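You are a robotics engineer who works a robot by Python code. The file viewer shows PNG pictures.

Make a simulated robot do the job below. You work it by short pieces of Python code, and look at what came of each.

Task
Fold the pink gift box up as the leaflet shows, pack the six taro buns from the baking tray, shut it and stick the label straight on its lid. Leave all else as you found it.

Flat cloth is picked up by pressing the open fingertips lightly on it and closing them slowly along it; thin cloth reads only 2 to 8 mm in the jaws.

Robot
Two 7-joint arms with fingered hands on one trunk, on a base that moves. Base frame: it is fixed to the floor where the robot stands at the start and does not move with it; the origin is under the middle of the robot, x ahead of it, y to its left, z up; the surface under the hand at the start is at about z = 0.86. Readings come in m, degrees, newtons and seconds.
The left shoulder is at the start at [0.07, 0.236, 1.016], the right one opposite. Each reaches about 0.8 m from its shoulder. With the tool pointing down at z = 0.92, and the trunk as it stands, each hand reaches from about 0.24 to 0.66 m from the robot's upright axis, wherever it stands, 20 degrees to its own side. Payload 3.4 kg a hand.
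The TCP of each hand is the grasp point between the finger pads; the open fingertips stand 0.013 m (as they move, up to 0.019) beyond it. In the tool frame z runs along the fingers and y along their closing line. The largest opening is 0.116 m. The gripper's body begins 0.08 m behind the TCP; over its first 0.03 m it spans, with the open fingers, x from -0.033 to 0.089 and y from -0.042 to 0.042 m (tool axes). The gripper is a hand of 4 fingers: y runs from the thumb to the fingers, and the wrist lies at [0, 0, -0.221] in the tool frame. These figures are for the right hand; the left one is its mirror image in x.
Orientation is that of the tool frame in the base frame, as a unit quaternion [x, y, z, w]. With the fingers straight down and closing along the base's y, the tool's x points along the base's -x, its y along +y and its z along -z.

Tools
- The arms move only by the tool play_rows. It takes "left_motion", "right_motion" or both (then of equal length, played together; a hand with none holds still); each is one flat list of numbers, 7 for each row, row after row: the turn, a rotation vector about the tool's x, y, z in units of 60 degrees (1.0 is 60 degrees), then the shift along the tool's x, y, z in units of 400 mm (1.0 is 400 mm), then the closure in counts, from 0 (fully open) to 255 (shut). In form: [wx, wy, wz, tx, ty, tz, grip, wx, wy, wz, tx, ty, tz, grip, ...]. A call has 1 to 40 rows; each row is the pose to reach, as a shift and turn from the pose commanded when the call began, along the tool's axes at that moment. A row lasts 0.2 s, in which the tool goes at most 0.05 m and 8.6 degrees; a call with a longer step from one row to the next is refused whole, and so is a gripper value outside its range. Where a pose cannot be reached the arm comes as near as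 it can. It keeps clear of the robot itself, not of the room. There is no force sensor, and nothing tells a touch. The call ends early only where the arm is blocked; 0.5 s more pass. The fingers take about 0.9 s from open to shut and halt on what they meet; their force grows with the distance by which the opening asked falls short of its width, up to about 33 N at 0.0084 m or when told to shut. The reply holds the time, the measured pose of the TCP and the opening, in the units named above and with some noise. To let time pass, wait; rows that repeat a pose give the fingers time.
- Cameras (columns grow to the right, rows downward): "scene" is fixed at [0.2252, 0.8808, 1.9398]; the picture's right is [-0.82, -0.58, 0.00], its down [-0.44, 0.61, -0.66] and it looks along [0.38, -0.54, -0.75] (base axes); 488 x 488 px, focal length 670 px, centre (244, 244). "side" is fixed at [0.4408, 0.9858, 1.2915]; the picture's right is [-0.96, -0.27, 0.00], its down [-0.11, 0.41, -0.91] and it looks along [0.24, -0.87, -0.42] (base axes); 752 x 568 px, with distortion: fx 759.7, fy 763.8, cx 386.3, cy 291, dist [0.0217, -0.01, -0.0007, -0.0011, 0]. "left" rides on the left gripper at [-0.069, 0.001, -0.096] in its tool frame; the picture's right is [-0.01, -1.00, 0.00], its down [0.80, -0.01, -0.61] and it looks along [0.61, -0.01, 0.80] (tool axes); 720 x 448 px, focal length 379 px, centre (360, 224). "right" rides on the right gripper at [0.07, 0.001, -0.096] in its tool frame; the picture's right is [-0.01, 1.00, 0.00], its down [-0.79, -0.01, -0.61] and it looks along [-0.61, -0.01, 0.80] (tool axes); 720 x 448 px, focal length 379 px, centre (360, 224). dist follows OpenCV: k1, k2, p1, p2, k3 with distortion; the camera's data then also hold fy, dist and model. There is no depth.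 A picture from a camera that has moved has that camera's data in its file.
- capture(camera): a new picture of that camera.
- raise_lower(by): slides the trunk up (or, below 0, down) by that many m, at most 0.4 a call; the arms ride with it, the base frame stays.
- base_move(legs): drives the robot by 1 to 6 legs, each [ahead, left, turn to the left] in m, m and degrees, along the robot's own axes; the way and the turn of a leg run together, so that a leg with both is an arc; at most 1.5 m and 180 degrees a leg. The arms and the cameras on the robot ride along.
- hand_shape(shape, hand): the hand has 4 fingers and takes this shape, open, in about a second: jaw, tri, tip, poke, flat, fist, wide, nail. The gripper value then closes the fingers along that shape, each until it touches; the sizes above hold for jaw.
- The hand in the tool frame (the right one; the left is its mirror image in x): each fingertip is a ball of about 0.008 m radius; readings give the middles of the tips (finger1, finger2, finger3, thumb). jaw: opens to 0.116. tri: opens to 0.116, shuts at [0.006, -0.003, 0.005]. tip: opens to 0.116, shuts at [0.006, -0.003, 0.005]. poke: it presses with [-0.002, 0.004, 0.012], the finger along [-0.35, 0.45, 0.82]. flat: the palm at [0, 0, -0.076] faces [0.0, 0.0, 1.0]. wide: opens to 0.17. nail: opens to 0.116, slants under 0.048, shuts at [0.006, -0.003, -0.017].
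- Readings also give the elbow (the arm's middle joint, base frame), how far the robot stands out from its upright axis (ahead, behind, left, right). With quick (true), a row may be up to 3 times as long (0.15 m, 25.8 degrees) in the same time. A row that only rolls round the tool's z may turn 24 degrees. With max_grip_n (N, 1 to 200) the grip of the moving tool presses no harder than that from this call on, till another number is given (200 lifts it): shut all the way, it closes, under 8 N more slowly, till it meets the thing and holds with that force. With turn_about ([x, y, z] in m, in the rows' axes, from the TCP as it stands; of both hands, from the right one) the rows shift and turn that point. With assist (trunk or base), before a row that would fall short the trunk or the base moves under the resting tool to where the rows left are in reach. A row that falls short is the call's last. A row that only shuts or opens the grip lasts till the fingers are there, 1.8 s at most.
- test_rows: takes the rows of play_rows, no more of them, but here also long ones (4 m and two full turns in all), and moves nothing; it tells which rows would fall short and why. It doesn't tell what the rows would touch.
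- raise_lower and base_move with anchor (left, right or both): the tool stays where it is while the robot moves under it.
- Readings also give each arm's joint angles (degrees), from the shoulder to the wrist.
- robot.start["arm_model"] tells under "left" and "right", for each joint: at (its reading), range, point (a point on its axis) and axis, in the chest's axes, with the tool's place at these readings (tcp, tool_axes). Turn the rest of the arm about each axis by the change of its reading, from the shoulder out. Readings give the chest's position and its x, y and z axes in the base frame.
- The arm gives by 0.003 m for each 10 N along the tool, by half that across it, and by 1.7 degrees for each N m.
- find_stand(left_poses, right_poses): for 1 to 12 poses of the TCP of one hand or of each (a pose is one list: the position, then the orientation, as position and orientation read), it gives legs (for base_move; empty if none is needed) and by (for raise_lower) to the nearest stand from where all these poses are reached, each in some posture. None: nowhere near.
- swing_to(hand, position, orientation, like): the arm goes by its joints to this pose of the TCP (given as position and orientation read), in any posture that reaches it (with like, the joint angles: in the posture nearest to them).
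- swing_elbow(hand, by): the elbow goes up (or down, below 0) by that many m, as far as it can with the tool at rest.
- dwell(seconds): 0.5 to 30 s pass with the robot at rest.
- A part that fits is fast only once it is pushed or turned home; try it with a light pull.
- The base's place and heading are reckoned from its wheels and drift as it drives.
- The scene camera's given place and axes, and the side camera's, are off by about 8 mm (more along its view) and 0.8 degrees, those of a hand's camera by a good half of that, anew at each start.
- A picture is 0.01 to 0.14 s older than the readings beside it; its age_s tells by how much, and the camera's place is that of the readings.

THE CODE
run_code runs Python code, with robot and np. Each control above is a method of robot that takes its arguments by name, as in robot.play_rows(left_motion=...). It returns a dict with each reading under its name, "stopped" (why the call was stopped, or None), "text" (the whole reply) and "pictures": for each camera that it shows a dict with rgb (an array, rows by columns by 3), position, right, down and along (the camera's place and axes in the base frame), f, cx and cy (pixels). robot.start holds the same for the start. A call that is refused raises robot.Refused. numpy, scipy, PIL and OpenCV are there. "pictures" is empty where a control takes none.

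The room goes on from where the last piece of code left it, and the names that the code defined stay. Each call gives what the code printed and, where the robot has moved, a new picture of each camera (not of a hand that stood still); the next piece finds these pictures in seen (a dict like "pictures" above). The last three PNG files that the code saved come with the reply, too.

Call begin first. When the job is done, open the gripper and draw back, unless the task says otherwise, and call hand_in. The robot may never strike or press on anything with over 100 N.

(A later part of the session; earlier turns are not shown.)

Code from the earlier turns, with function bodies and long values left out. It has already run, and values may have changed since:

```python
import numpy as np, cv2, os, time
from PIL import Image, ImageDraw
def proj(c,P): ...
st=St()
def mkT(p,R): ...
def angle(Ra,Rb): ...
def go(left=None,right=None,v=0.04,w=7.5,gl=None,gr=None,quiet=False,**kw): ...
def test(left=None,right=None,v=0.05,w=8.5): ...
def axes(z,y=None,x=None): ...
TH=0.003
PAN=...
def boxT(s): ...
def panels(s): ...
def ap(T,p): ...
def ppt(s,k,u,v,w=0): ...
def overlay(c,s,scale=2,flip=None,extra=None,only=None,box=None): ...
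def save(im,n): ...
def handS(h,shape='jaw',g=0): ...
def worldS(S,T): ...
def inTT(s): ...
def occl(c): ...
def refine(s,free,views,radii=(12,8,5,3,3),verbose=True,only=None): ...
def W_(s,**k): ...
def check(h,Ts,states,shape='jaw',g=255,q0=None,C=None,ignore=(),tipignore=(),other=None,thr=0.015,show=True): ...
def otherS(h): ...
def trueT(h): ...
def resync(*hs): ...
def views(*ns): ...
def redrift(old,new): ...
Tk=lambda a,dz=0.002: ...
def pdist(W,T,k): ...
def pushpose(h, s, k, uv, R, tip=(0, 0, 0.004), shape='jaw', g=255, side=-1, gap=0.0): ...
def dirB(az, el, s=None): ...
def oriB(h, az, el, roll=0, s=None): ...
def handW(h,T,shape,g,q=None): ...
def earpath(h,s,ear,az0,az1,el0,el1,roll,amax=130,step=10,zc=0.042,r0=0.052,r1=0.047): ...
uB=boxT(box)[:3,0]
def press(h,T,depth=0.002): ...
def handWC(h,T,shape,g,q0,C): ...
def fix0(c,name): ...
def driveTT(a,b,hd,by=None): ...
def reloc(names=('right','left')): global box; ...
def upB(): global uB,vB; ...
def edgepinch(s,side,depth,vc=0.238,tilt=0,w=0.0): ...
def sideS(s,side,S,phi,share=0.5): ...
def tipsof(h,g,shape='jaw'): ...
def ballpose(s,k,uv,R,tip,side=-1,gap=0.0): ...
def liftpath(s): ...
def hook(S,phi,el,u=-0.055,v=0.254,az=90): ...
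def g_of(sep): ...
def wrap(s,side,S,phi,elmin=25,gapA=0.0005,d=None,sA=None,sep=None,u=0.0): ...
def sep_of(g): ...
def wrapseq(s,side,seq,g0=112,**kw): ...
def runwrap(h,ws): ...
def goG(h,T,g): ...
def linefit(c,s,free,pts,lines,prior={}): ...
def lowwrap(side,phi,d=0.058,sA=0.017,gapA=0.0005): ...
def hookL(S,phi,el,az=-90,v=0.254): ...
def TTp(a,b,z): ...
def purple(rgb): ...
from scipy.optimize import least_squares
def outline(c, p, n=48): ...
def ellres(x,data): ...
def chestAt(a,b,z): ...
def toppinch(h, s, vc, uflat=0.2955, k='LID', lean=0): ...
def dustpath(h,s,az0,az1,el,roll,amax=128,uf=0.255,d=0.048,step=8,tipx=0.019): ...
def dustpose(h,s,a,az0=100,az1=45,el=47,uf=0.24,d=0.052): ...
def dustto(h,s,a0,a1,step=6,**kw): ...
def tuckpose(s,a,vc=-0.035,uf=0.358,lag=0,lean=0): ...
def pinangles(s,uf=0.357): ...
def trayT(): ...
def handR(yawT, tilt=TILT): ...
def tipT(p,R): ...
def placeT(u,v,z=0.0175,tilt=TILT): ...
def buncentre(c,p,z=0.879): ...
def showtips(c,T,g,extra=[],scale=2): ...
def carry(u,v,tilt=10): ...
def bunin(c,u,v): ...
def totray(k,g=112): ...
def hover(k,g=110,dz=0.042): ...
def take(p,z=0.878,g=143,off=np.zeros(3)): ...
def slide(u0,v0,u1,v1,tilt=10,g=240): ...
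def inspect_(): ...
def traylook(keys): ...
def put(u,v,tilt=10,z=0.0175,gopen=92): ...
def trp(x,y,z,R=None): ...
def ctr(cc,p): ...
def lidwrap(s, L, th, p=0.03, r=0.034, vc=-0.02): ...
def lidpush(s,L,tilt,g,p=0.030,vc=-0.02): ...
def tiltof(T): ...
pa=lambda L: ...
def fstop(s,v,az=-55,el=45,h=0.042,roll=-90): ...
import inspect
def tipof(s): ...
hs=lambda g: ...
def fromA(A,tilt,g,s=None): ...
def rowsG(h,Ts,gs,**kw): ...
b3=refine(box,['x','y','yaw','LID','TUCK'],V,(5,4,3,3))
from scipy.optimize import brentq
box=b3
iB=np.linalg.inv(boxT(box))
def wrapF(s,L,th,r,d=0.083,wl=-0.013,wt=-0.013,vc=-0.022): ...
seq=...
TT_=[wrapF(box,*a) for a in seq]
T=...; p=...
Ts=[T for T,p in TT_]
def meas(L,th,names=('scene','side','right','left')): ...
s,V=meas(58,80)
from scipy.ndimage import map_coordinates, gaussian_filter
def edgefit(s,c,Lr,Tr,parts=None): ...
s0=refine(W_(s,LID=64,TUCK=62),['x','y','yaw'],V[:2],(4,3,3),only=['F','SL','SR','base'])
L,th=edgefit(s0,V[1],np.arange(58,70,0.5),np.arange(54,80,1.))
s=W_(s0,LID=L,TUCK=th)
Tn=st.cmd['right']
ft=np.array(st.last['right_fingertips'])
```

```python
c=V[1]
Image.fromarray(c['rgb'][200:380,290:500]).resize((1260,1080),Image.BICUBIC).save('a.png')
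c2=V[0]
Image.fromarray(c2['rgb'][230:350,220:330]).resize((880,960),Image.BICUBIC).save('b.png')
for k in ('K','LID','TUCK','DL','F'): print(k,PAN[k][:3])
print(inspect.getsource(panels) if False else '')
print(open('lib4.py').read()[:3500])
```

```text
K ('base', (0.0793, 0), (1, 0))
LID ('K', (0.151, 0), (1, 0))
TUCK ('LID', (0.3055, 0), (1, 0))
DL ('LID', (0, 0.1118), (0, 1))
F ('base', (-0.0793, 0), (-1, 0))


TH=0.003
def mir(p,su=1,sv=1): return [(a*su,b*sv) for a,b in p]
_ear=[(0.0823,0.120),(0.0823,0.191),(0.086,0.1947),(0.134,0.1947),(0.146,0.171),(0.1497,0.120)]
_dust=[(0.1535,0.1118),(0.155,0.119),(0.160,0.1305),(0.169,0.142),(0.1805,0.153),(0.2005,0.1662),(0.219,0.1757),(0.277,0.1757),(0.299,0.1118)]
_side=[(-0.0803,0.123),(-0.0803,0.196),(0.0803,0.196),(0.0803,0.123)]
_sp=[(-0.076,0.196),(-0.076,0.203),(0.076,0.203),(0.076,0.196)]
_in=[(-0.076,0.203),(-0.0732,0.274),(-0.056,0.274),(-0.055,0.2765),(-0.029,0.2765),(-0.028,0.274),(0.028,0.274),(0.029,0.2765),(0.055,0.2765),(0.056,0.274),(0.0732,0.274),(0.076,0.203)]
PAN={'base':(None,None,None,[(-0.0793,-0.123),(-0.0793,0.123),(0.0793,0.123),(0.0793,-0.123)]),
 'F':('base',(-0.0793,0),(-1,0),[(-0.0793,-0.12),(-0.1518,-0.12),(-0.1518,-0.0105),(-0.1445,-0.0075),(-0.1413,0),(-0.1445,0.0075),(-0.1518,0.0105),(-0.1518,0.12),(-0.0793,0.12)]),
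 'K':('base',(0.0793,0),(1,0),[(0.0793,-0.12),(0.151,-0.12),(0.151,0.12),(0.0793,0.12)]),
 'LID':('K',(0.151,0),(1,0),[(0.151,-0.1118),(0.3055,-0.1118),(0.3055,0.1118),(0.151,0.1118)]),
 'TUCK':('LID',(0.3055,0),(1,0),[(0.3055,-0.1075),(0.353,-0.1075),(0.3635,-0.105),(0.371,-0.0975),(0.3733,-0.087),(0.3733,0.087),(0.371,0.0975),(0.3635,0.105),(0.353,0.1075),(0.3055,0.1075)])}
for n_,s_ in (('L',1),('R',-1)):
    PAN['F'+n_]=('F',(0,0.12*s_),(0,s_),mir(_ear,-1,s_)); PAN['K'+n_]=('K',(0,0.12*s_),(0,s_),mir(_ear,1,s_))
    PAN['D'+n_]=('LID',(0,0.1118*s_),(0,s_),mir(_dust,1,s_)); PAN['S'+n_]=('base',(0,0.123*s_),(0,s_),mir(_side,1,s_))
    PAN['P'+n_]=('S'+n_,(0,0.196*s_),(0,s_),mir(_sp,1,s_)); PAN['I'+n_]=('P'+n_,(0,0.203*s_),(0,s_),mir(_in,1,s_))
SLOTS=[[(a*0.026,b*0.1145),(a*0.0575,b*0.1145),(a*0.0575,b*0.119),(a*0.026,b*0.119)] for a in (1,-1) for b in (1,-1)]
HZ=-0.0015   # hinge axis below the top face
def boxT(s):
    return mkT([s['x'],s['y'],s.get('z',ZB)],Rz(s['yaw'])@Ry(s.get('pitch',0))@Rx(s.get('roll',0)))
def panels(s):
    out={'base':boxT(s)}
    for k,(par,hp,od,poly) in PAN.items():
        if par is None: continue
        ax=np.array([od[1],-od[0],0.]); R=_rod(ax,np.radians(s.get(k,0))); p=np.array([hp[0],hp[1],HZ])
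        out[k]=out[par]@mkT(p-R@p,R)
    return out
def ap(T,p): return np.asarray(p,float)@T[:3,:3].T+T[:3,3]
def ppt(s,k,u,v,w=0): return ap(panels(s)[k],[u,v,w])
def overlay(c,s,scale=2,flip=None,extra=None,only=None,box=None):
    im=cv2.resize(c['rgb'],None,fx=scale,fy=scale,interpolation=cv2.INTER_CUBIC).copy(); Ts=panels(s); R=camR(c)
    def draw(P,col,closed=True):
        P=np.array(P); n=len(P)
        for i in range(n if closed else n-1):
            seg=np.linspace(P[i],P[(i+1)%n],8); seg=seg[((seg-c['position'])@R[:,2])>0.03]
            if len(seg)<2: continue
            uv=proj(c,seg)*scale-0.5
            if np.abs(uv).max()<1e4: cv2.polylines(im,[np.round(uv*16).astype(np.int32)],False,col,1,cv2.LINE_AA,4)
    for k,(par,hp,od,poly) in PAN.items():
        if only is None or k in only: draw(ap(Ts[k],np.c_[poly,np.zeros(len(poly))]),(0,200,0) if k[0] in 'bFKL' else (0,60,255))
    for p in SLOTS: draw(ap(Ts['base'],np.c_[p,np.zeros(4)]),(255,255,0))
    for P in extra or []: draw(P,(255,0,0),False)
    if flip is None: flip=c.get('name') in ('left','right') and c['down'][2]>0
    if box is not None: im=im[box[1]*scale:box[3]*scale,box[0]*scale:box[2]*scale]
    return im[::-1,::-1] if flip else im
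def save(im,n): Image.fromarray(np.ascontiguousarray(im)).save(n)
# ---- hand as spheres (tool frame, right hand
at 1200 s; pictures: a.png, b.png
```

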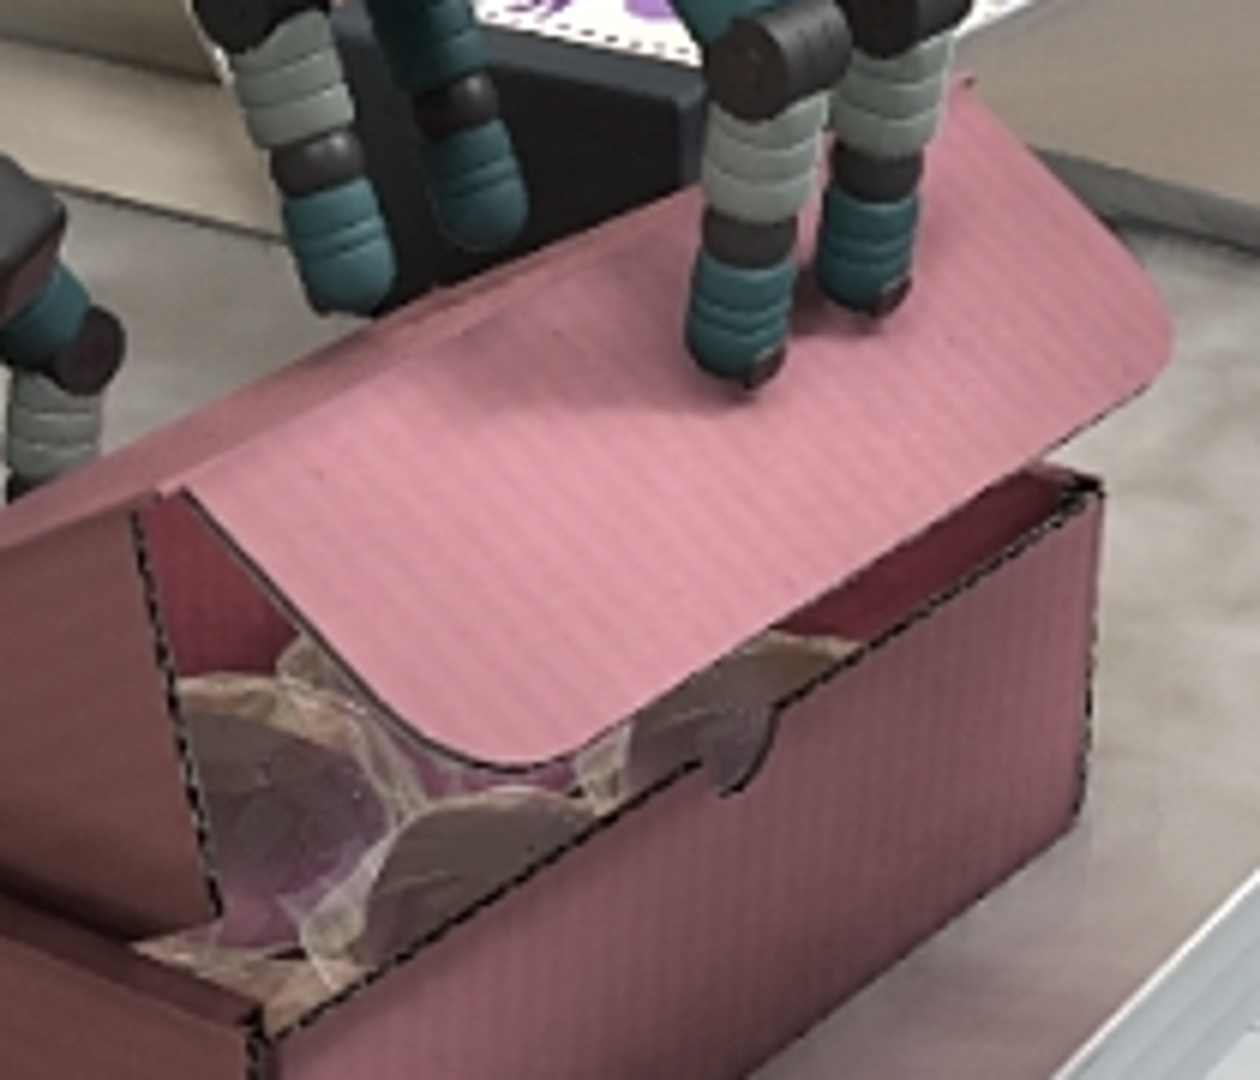

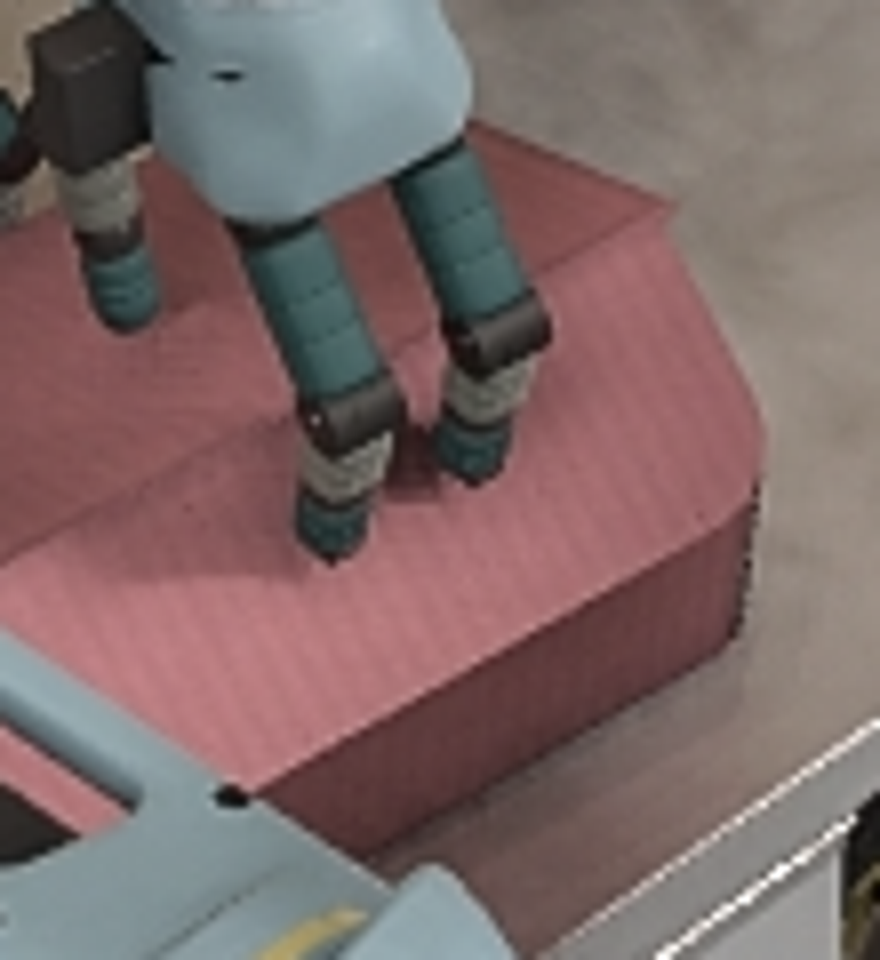

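```python
def pickfit(s,free,pts,lines,prior={}):
    sc={'x':.001,'y':.001,'dl':.001,'dt':.001,'z':.001}
    def P(t,k,u,v,w):
        Ts=panels(t); p=ap(Ts[k],[u,v,w])
        if k=='TUCK' or (k=='LID' and u>0.29): p=p+Ts['LID'][:3,0]*t.get('dl',0)
        if k=='TUCK' and u>0.36: p=p+Ts['TUCK'][:3,0]*t.get('dt',0)
        return p
    def f(x):
        t=dict(s); t.update({k:s.get(k,0)+x[i]*sc.get(k,1) for i,k in enumerate(free)}); e=[]
        for c,k,q,px in pts: e+=list(proj(c,P(t,k,*q))-px)
        for c,k,q1,q2,px in lines:
            a=proj(c,P(t,k,*q1)); b=proj(c,P(t,k,*q2)); d=(b-a)/np.linalg.norm(b-a); e.append((px[0]-a[0])*d[1]-(px[1]-a[1])*d[0])
        return np.r_[e,[x[i]*prior.get(k,0.02) for i,k in enumerate(free)]],t
    so=least_squares(lambda x:f(x)[0],np.zeros(len(free))); e,t=f(so.x); sd=np.sqrt(np.diag(np.linalg.inv(so.jac.T@so.jac)))
    print(' '.join('%s=%.4f(%.1f)'%(k,t[k],sd[i]) for i,k in enumerate(free))); print(np.round(e[:-len(free)],1)); return t
cs,cc=V[1],V[0]; S_=lambda x,y:np.array([290+x/6,200+y/6]); C_=lambda x,y:np.array([220+x/8,230+y/8])
pts=[(cs,'TUCK',(0.3055,0.1075,-TH),S_(187,484)),(cs,'LID',(0.3055,0.1118,-TH),S_(157,485)),(cs,'LID',(0.3055,-0.1118,-TH),S_(968,75)),(cs,'DL',(0.277,0.1757,-TH),S_(213,915)),
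     (cs,'F',(-0.1518,0.12,-TH),S_(275,1045)),(cs,'F',(-0.1518,-0.12,-TH),S_(1102,495)),(cs,'F',(-0.0793,-0.12,-TH),S_(1078,825)),(cc,'LID',(0.3055,-0.1118,-TH),C_(681,203)),(cc,'F',(-0.0793,-0.12,-TH),C_(738,642))]
tl=((0.3733,0.08,-TH),(0.3733,-0.08,-TH))
lines=[(cs,'TUCK',*tl,S_(600,733)),(cs,'TUCK',*tl,S_(1100,412)),(cs,'TUCK',(0.31,0.1075,-TH),(0.35,0.1075,-TH),S_(385,712)),(cs,'TUCK',(0.31,-0.1075,-TH),(0.35,-0.1075,-TH),S_(1100,205)),
       (cc,'TUCK',*tl,C_(300,765)),(cc,'TUCK',*tl,C_(700,525)),(cc,'LID',(0.3055,0.1,-TH),(0.3055,-0.1,-TH),C_(50,535)),(cc,'LID',(0.3055,0.1,-TH),(0.3055,-0.1,-TH),C_(600,243))]
t1=pickfit(W_(s,LID=62,TUCK=65),['x','y','yaw','K','LID','TUCK'],pts,lines,{'x':0.5,'y':0.5,'yaw':1})
t2=pickfit(W_(s,LID=62,TUCK=65),['x','y','yaw','K','LID','TUCK','dl','dt'],pts,lines,{'x':0.5,'y':0.5,'yaw':1})
for t in (t1,):
    for k in ('LID','TUCK'): print(k,np.round(ap(np.linalg.inv(panels(t)[k])@Tn,ft[[2,3] if k=='LID' else [0,1]]),4).tolist())
    print(tipof(t))
save(overlay(V[1],t1,3,box=(190,160,520,460)),'a.png'); save(overlay(V[3],t1,1.5),'b.png'); save(overlay(V[2],t1,1.5),'c.png')
```

```text
x=0.6770(0.6) y=0.2953(0.9) yaw=-21.0193(0.2) K=91.7311(0.8) LID=57.4493(1.1) TUCK=63.5981(1.4)
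[-1.4 -1.1 -0.9 -0.1 -0.3 -0.5  0.8  0.9  0.8 -1.7  0.3 -0.3 -0.4  0.6
 -0.6 -0.3 -0.8  1.2  0.3  0.9 -1.5  1.5  0.4  1.9  0.  -0.2]
x=0.6770(0.6) y=0.2956(0.9) yaw=-20.9883(0.2) K=91.1043(1.2) LID=58.3050(1.5) TUCK=65.2157(1.6) dl=0.0018(1.3) dt=-0.0019(0.8)
[-0.5 -1.  -0.1 -0.   0.5 -0.6  0.2  1.3  0.8 -1.6  0.2 -0.2 -0.5  0.7
 -0.4  0.  -0.9  1.3 -0.6  0.1 -0.9  1.7 -0.4  1.2  0.5  0.2]
LID [[0.2495, -0.0016, -0.0198], [0.2493, -0.0404, -0.0183]]
TUCK [[0.3287, -0.0387, -0.0101], [0.3289, -0.0021, -0.0104]]
(array([-0.1134,  0.1139]), array([-0.1117,  0.1114]))
at 1200 s; pictures: a.png, b.png, c.png
```

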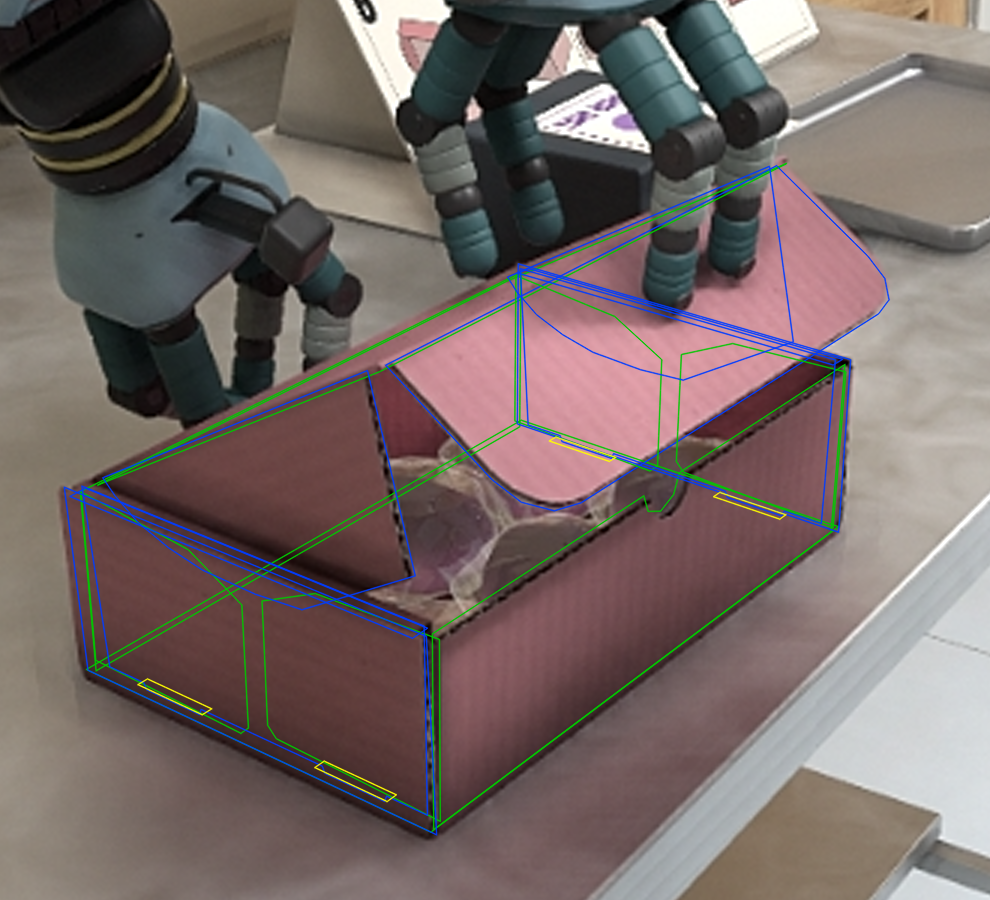

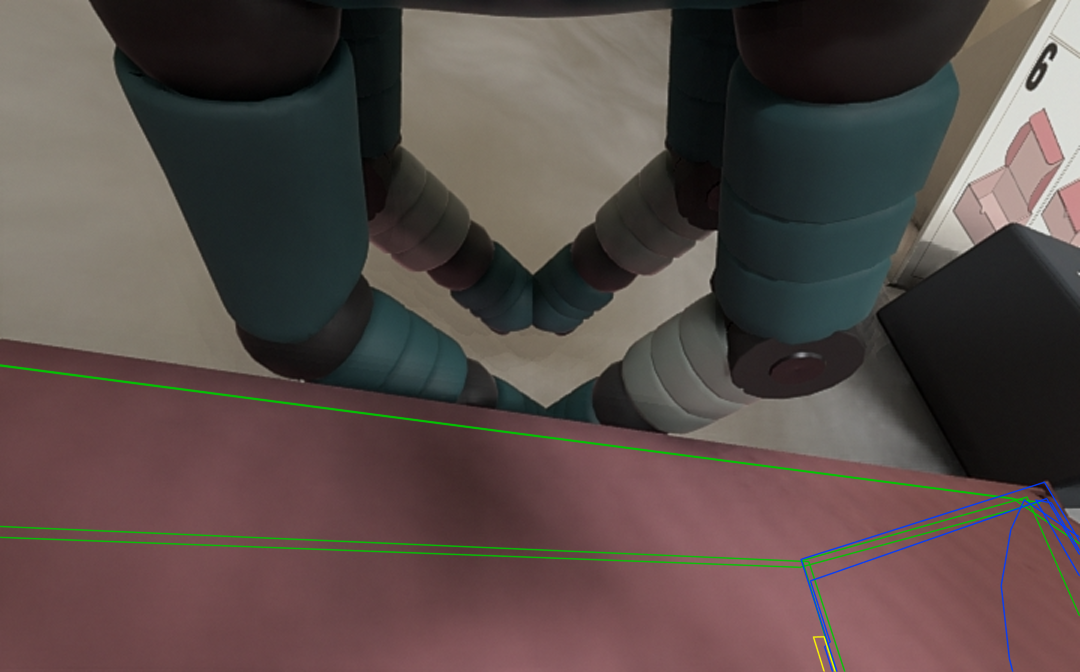

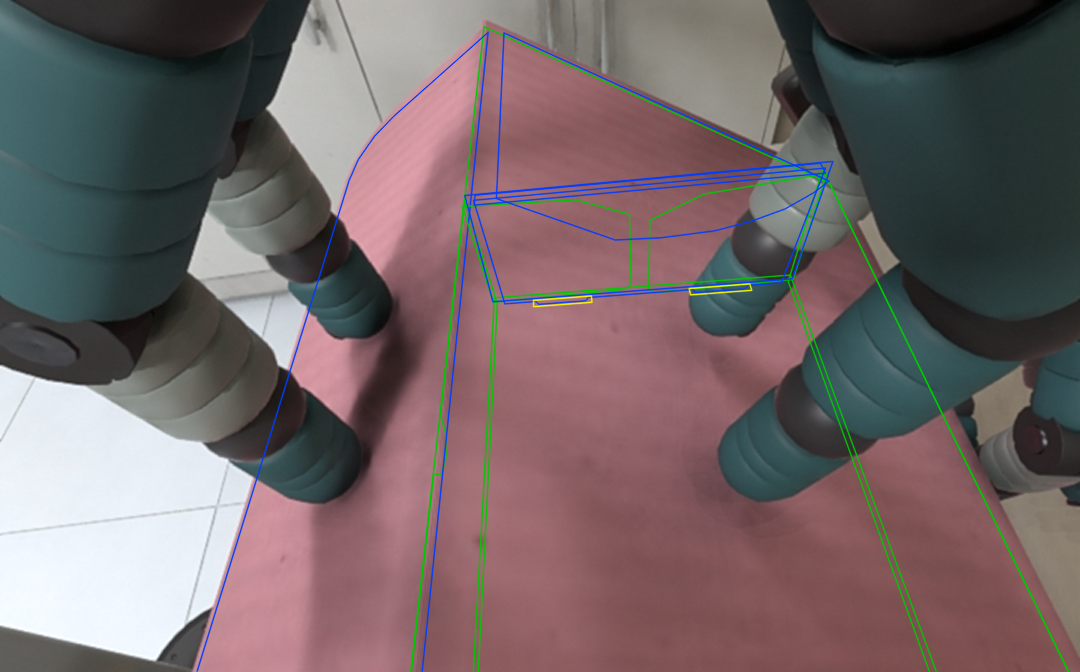

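```python
box=W_(t1); upB(); iB=np.linalg.inv(boxT(box))
resync('right'); Tn=st.cmd['right']
def nearpose(s,L,th,tilt,r,w,vc,hy=0.041):
    Bq=ppt(W_(s,LID=L,TUCK=th),'TUCK',0.3055+r,vc,w); B_=boxT(s)[:3,:3]; t=np.radians(tilt)
    z=B_@np.array([np.sin(t),0,-np.cos(t)]); R=axes(z,x=-B_[:,1]); return mkT(Bq-R@np.array([0,hy,0.005]),R)
def nearstate(s):
    l=ap(np.linalg.inv(panels(s)['TUCK'])@st.cmd['right'],[0,0.041,0.005]); return l[0]-0.3055,l[2],l[1],tiltof(st.cmd['right'])
def nearpath(s,goals,k=0.7):
    r0,w0,vc,tl0=nearstate(s); out=[]
    for L,th in goals:
        d=(L+th)-(s['LID']+s['TUCK']); out.append(nearpose(s,L,th,tl0+k*d,r0+0.008*np.radians((k-1)*d),w0,vc))
    return out
print(nearstate(box))
goals=[(57.5,th) for th in (68,73,78,84,90,97,104)]+[(62,104),(67,103),(73,101)]
Ts=nearpath(box,goals)
for g_,T in zip(goals,Ts): print(g_,np.round(ap(iB,ap(T,[0,0.041,0.005])),4),'%.1f'%tiltof(T),tipof(W_(box,LID=g_[0],TUCK=g_[1]))[0])
Q,E,b=check('right',Ts,[W_(box,LID=a[0],TUCK=a[1]) for a in goals],'jaw',111,other=otherS('right'),thr=0.03,tipignore=('TUCK',))
print(test(right=Ts)[:50])
r=go(right=Ts[:4],v=0.002,w=2)
V=views('scene','side','right','left')
Image.fromarray(V[1]['rgb'][200:380,290:500]).resize((1260,1080),Image.BICUBIC).save('a.png')
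save(overlay(V[1],W_(box,LID=58.5,TUCK=78),3,box=(190,160,520,460)),'b.png')
print(st.last['right_fingertips'],st.last['left_position'])
```

```text
resync right [0. 0. 0.] 0.00
(np.float64(0.023288533918490117), np.float64(-0.010520190773737458), np.float64(-0.02047777479320398), np.float64(-6.1590899862218125))
(57.5, 68) [-0.0795 -0.0205  0.1424] -3.0 [-0.1105  0.1094]
(57.5, 73) [-0.0786 -0.0205  0.1405] 0.5 [-0.1068  0.1047]
(57.5, 78) [-0.0776 -0.0205  0.1387] 4.0 [-0.1028  0.1005]
(57.5, 84) [-0.0763 -0.0205  0.1366] 8.2 [-0.0974  0.0958]
(57.5, 90) [-0.0747 -0.0205  0.1348] 12.4 [-0.0916  0.0917]
(57.5, 97) [-0.0727 -0.0205  0.1328] 17.3 [-0.0843  0.0878]
(57.5, 104) [-0.0705 -0.0205  0.1311] 22.2 [-0.0766  0.0847]
(62, 104) [-0.0748 -0.0205  0.1195] 25.3 [-0.0773  0.0726]
(67, 103) [-0.0788 -0.0205  0.1065] 28.1 [-0.0781  0.0593]
(73, 101) [-0.0825 -0.0205  0.0905] 30.9 [-0.0785  0.0434]
 IKerr 0.0000 margin 27 q0 [ 85.   9. -92.  87.  88. -88. -97.] q1 [  90.    5. -108.  110.   54.  -85.  -65.] elbowmin 87
  near: TUCK_tip -0.7@9 f1.13, TUCK 9.0@9 f1.11, LID 10.5@0 f3.13, F 11.7@9 f1.13, other 26.6@0 
every row is in reach
right fingertips at the last
right p [0.6337 0.2888 1.0089] err mm [-2.  -0.4 -0.3] deg 0.3 gap 0.0663 q [84.0, 10.8, -92.1, 97.9, 75.5, -87.7, -88.5]
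[[0.019, 0.0406, 0.0058], [-0.0184, 0.0411, 0.0051], [-0.0193, -0.0412, 0.0041], [0.0195, -0.041, 0.0056]] [0.7757, 0.2501, 0.9073]
at 1203 s; pictures: scene, right, side, a.png, b.png
```

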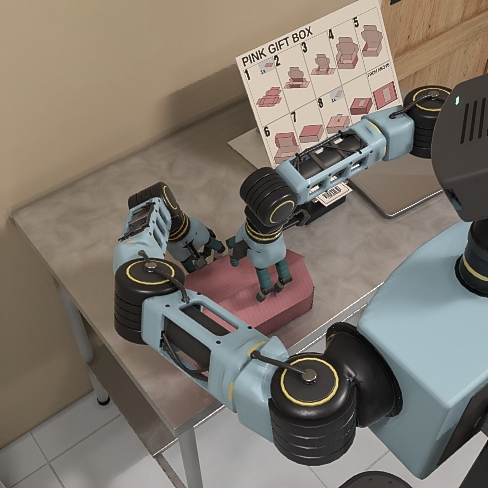

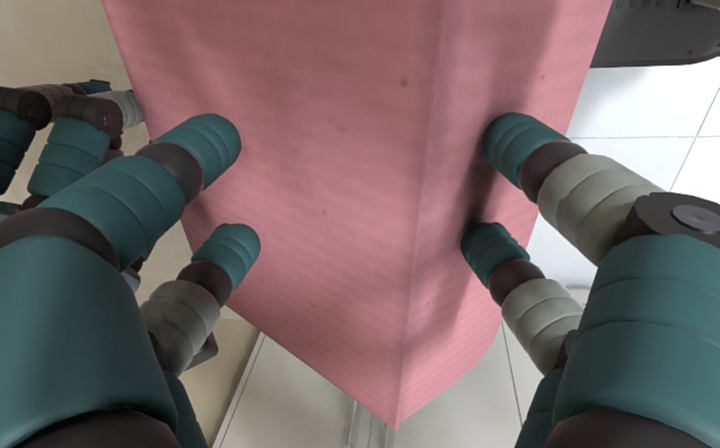

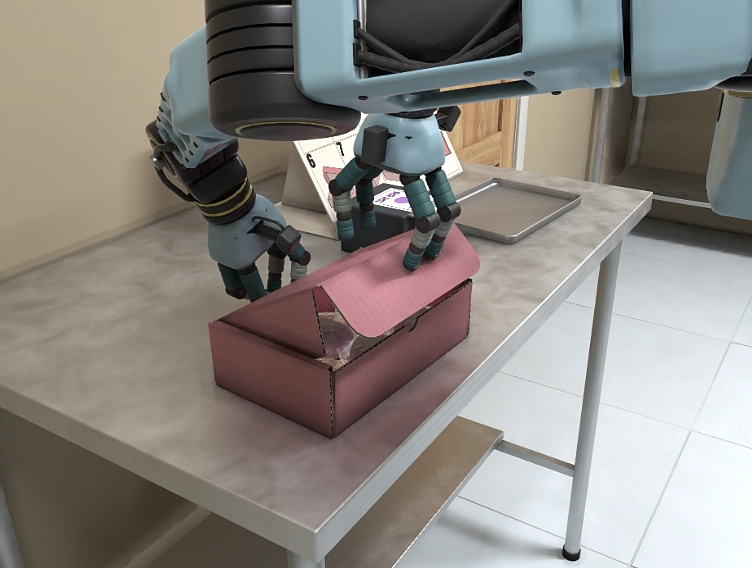

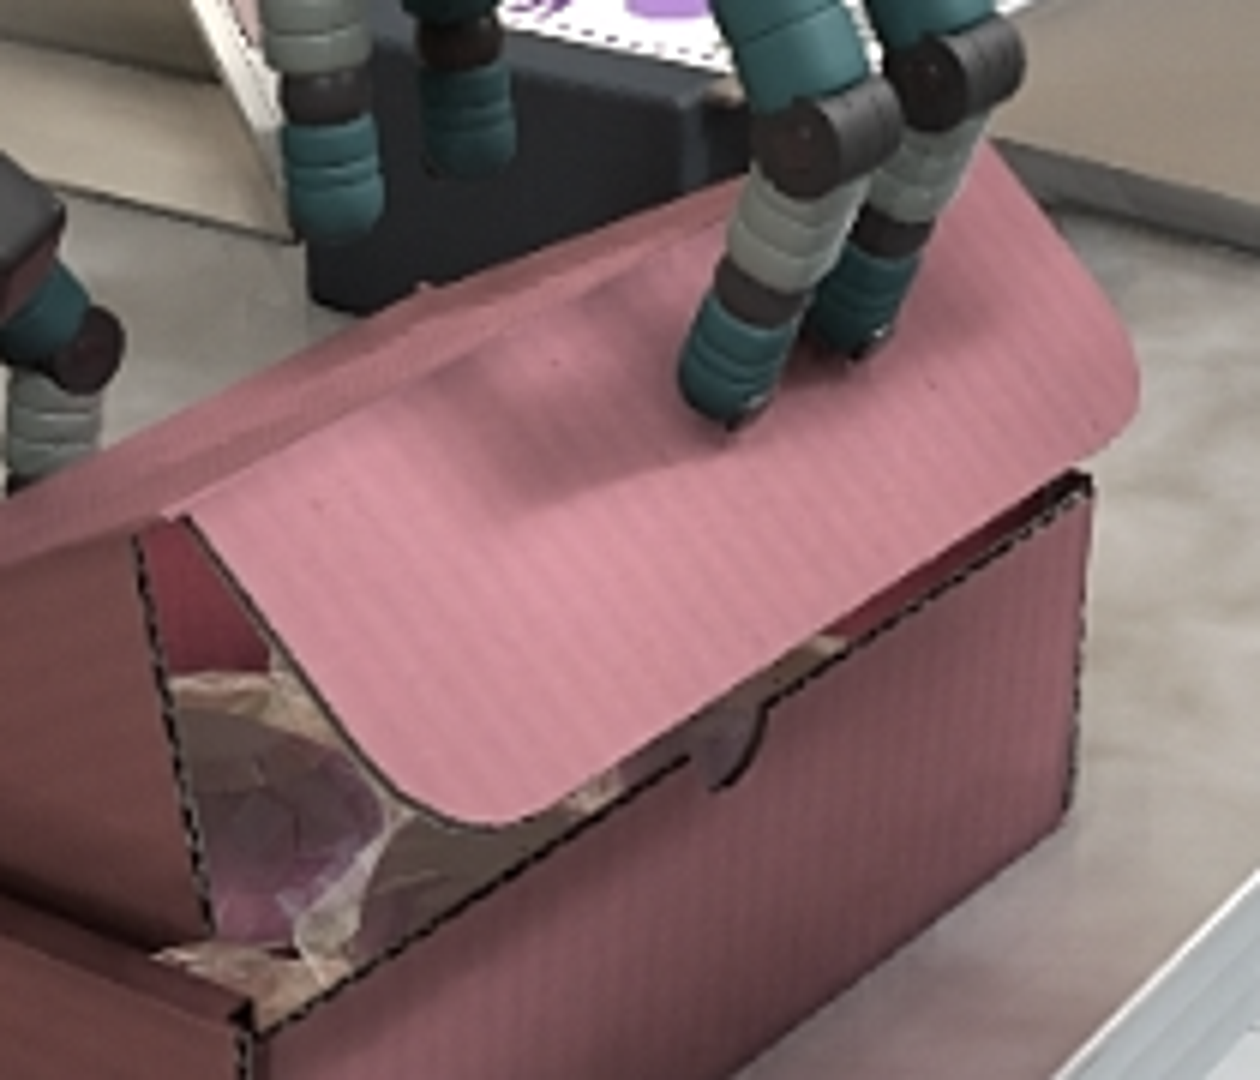

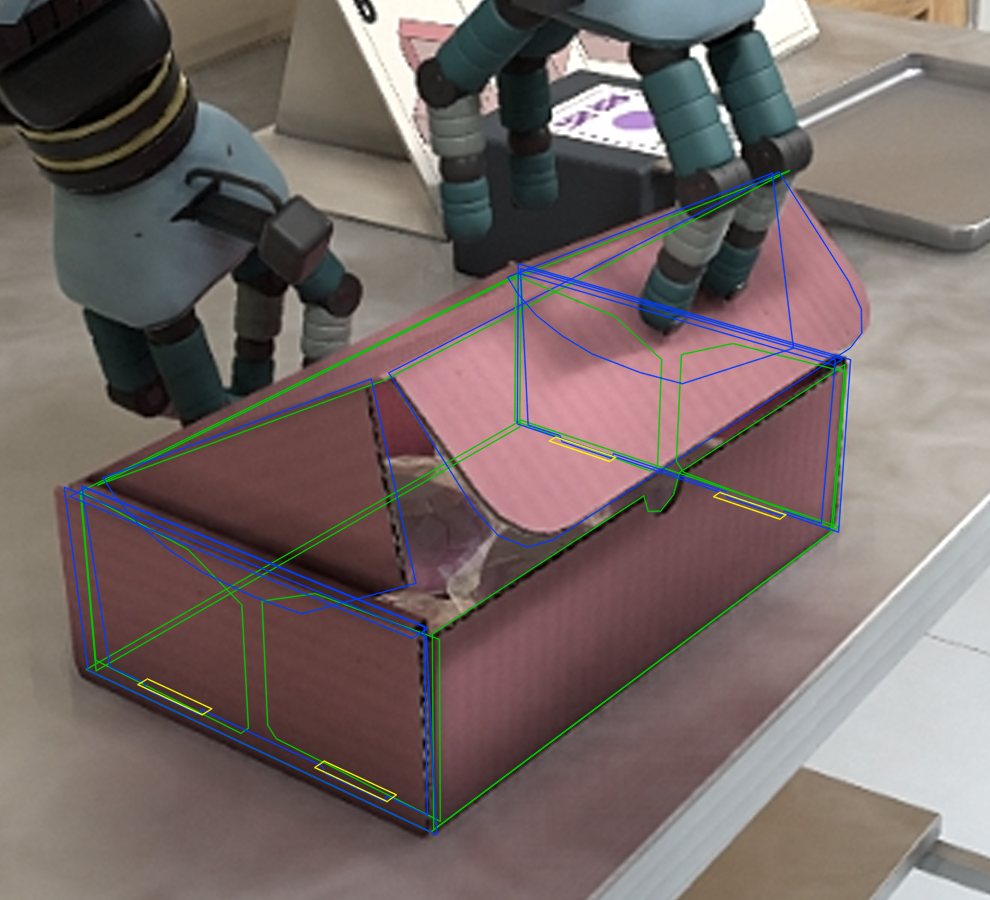

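```python
def sidefit(s,cs,cl=None,dlc=None,ftl=None,ftr=None,fbr=None,tip=(),le=(),re=(),free=('x','y','K','LID','TUCK')):
    pts=[(cs,k,q,S_(*p)) for k,q,p in (('TUCK',(0.3055,0.1075,-TH),cl),('DL',(0.277,0.1757,-TH),dlc),('F',(-0.1518,0.12,-TH),ftl),('F',(-0.1518,-0.12,-TH),ftr),('F',(-0.0793,-0.12,-TH),fbr)) if p is not None]
    lines=[(cs,'TUCK',*tl,S_(*p)) for p in tip]+[(cs,'TUCK',(0.31,0.1075,-TH),(0.35,0.1075,-TH),S_(*p)) for p in le]+[(cs,'TUCK',(0.31,-0.1075,-TH),(0.35,-0.1075,-TH),S_(*p)) for p in re]
    t=pickfit(s,list(free),pts,lines,{'x':0.4,'y':0.4,'yaw':1,'K':0.5})
    print('near',np.round(nearstate(t),4),'tip',tipof(t)[0],'Labs %.1f'%(t['K']-90+t['LID'])); return t
resync('right')
t3=sidefit(W_(box,LID=58.5,TUCK=72,x=box['x']+0.002*uB[0],y=box['y']+0.002*uB[1],K=92.3),V[1],(187,511),(208,930),(260,1038),(1092,490),(1068,818),[(600,772),(1070,467)],[(365,760)],[(1070,243)])
save(overlay(V[2],t3,1.5),'c.png'); save(overlay(V[3],t3,1.5),'b.png')
```

```text
resync right [-0.4  0.   0.3] 0.20
x=0.6795(0.6) y=0.2946(1.0) K=92.2477(0.9) LID=58.3954(1.2) TUCK=72.2350(1.9)
[-1.1 -1.7  0.2  1.3  1.  -1.3 -0.1  0.1 -0.7  1.2  0.4  0.7 -0.3  0.2]
near [ 0.0214 -0.0094 -0.0209  8.0054] tip [-0.1089  0.1009] Labs 60.6
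at 1203 s; pictures: c.png, b.png
```

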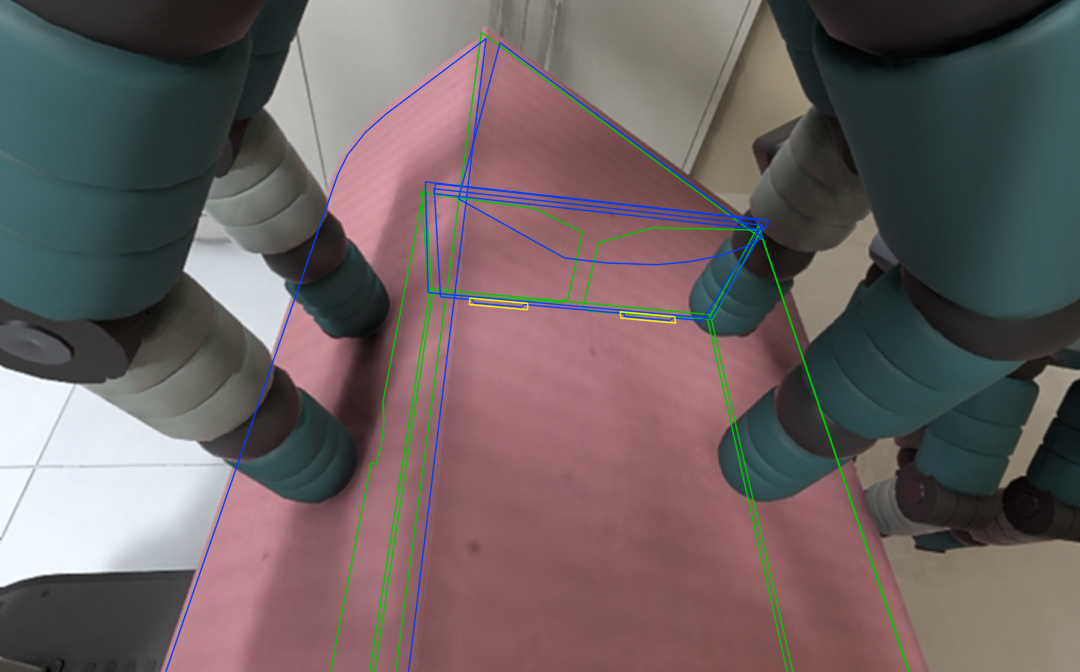

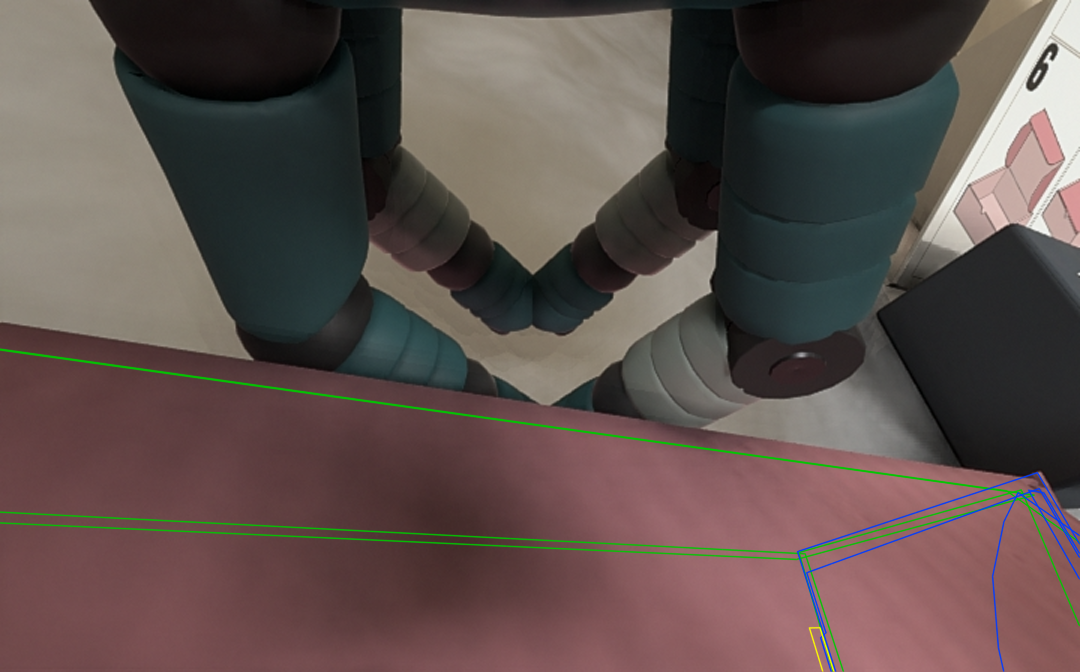

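```python
box=t3; upB(); iB=np.linalg.inv(boxT(box))
print('stop gap %.4f'%pdist(worldS(handS('left','jaw',255),trueT('left')),panels(box)['K'],'K').min(), st.last['left_fingertips'])
goals=[(58,77),(57.5,82),(57,88),(56.8,94)]
Ts=nearpath(box,goals,k=0.65)
print([round(tiltof(T),1) for T in Ts],test(right=Ts)[:30])
r=go(right=Ts,v=0.002,w=2)
V=views('scene','side','right','left')
Image.fromarray(V[1]['rgb'][200:380,290:500]).resize((1260,1080),Image.BICUBIC).save('a.png')
save(overlay(V[3],box,1.5),'b.png')
print(st.last['right_fingertips'],st.last['left_position'],st.last['left_fingertips'])
```

```text
stop gap -0.0023 [[-0.0194, 0.0074, 0.0058], [0.0191, 0.0042, 0.005], [0.0191, -0.0057, 0.0047], [-0.0187, -0.0027, 0.0041]]
[np.float64(10.8), np.float64(13.8), np.float64(17.3), np.float64(21.1)] every row is in reach
right fi
right p [0.6361 0.2888 1.0168] err mm [-2.4  0.9  0.6] deg 0.3 gap 0.0659 q [86.5, 10.7, -96.0, 106.2, 64.2, -88.1, -78.9]
[[0.019, 0.0406, 0.0058], [-0.0184, 0.0411, 0.0051], [-0.0193, -0.0412, 0.0041], [0.0195, -0.041, 0.0056]] [0.7763, 0.2502, 0.9074] [[-0.0194, 0.0074, 0.0058], [0.0191, 0.0042, 0.005], [0.0191, -0.0057, 0.0047], [-0.0187, -0.0027, 0.0041]]
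at 1205 s; pictures: scene, right, side, a.png, b.png
```

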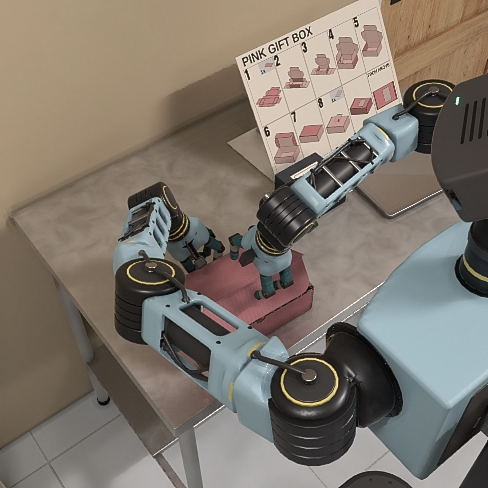

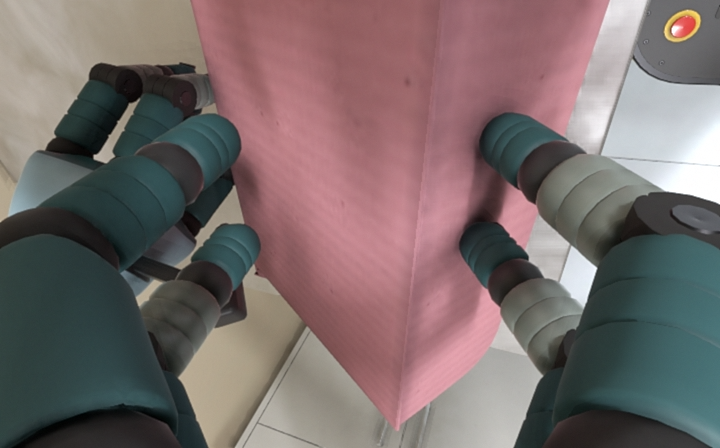

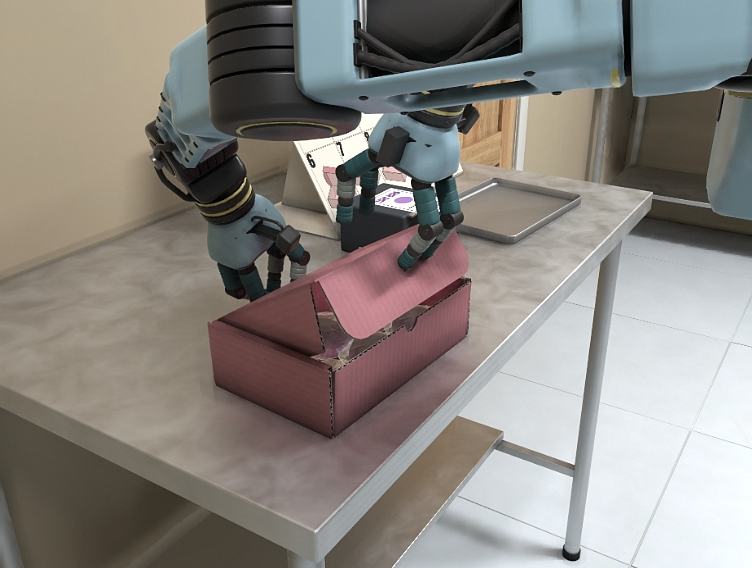

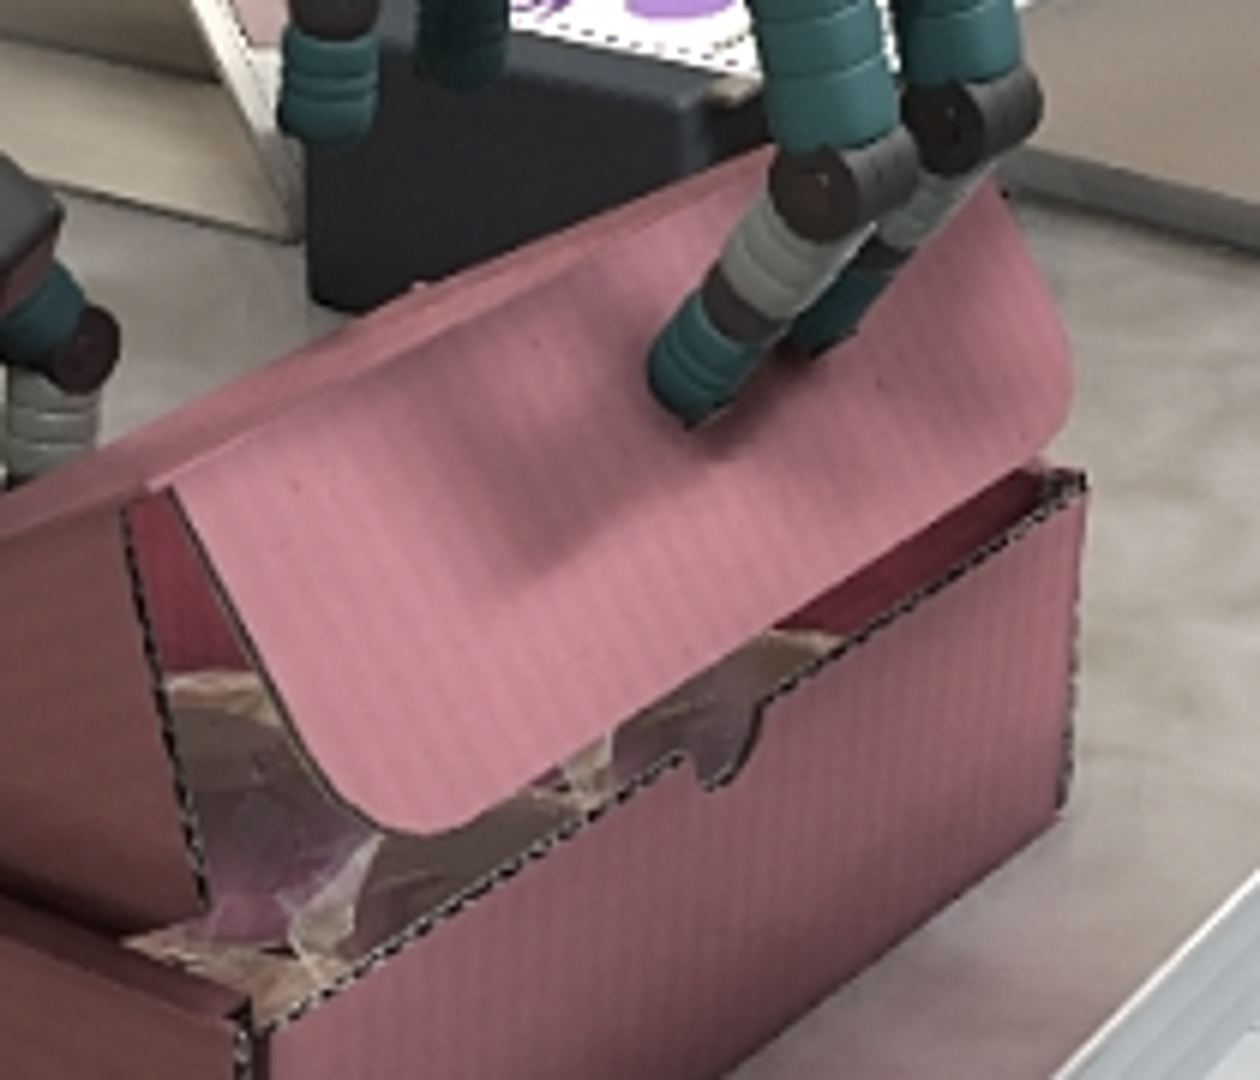

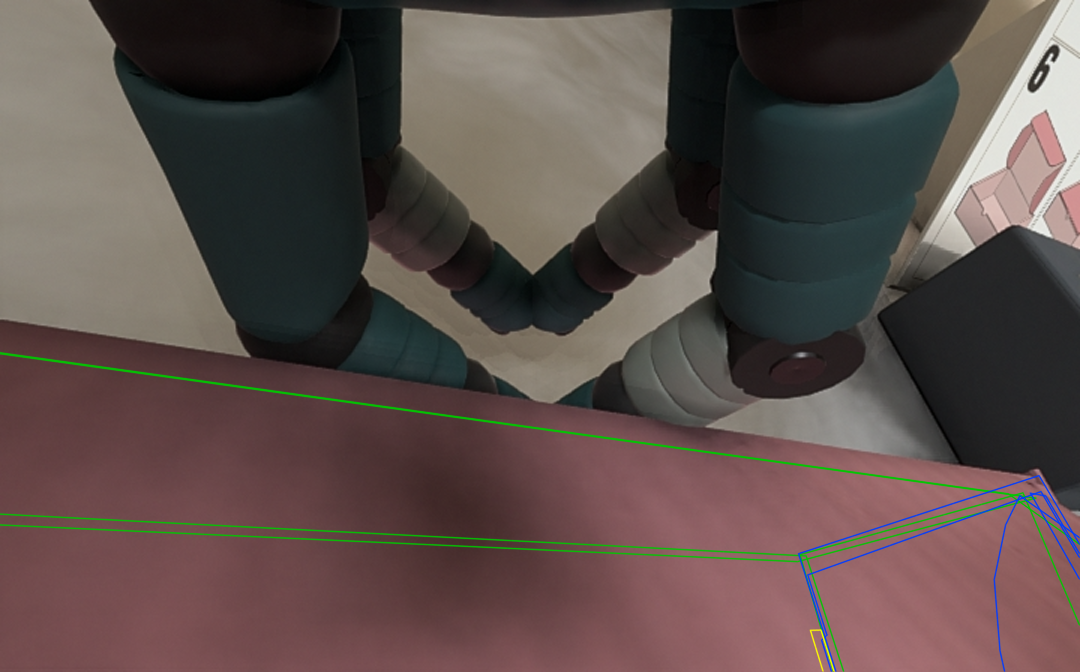

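```python
resync('right')
t4=sidefit(W_(box,LID=57,TUCK=88,x=box['x']+0.001*uB[0],y=box['y']+0.001*uB[1]),V[1],(175,485),(204,908),(258,1036),(1086,488),(1062,816),[(540,776),(1000,472)],[(308,738)],[(1040,266)])
save(overlay(V[2],t4,1.5),'c.png')
print('stop gap %.4f'%pdist(worldS(handS('left','jaw',255),trueT('left')),panels(t4)['K'],'K').min())
for L,th in [(57,100),(57,104),(57,106),(60,106),(62,106),(64,106)]: print(L,th,tipof(W_(t4,LID=L,TUCK=th))[0])
```

```text
resync right [ 0.   1.7 -0. ] 0.52
x=0.6804(0.6) y=0.2938(1.0) K=92.6807(0.9) LID=56.3282(1.2) TUCK=87.0654(1.8)
[-1.2 -1.9  0.3  0.8  0.6 -1.6  0.2  0.  -0.4  1.1  0.1  1.8  1.  -0.5]
near [ 2.19000e-02 -8.00000e-03 -1.90000e-02  2.07578e+01] tip [-0.0956  0.0943] Labs 59.0
stop gap -0.0024
57 100 [-0.0824  0.0851]
57 104 [-0.0779  0.0835]
57 106 [-0.0756  0.0828]
60 106 [-0.0761  0.0748]
62 106 [-0.0762  0.0695]
64 106 [-0.0761  0.0642]
at 1205 s; pictures: c.png
```

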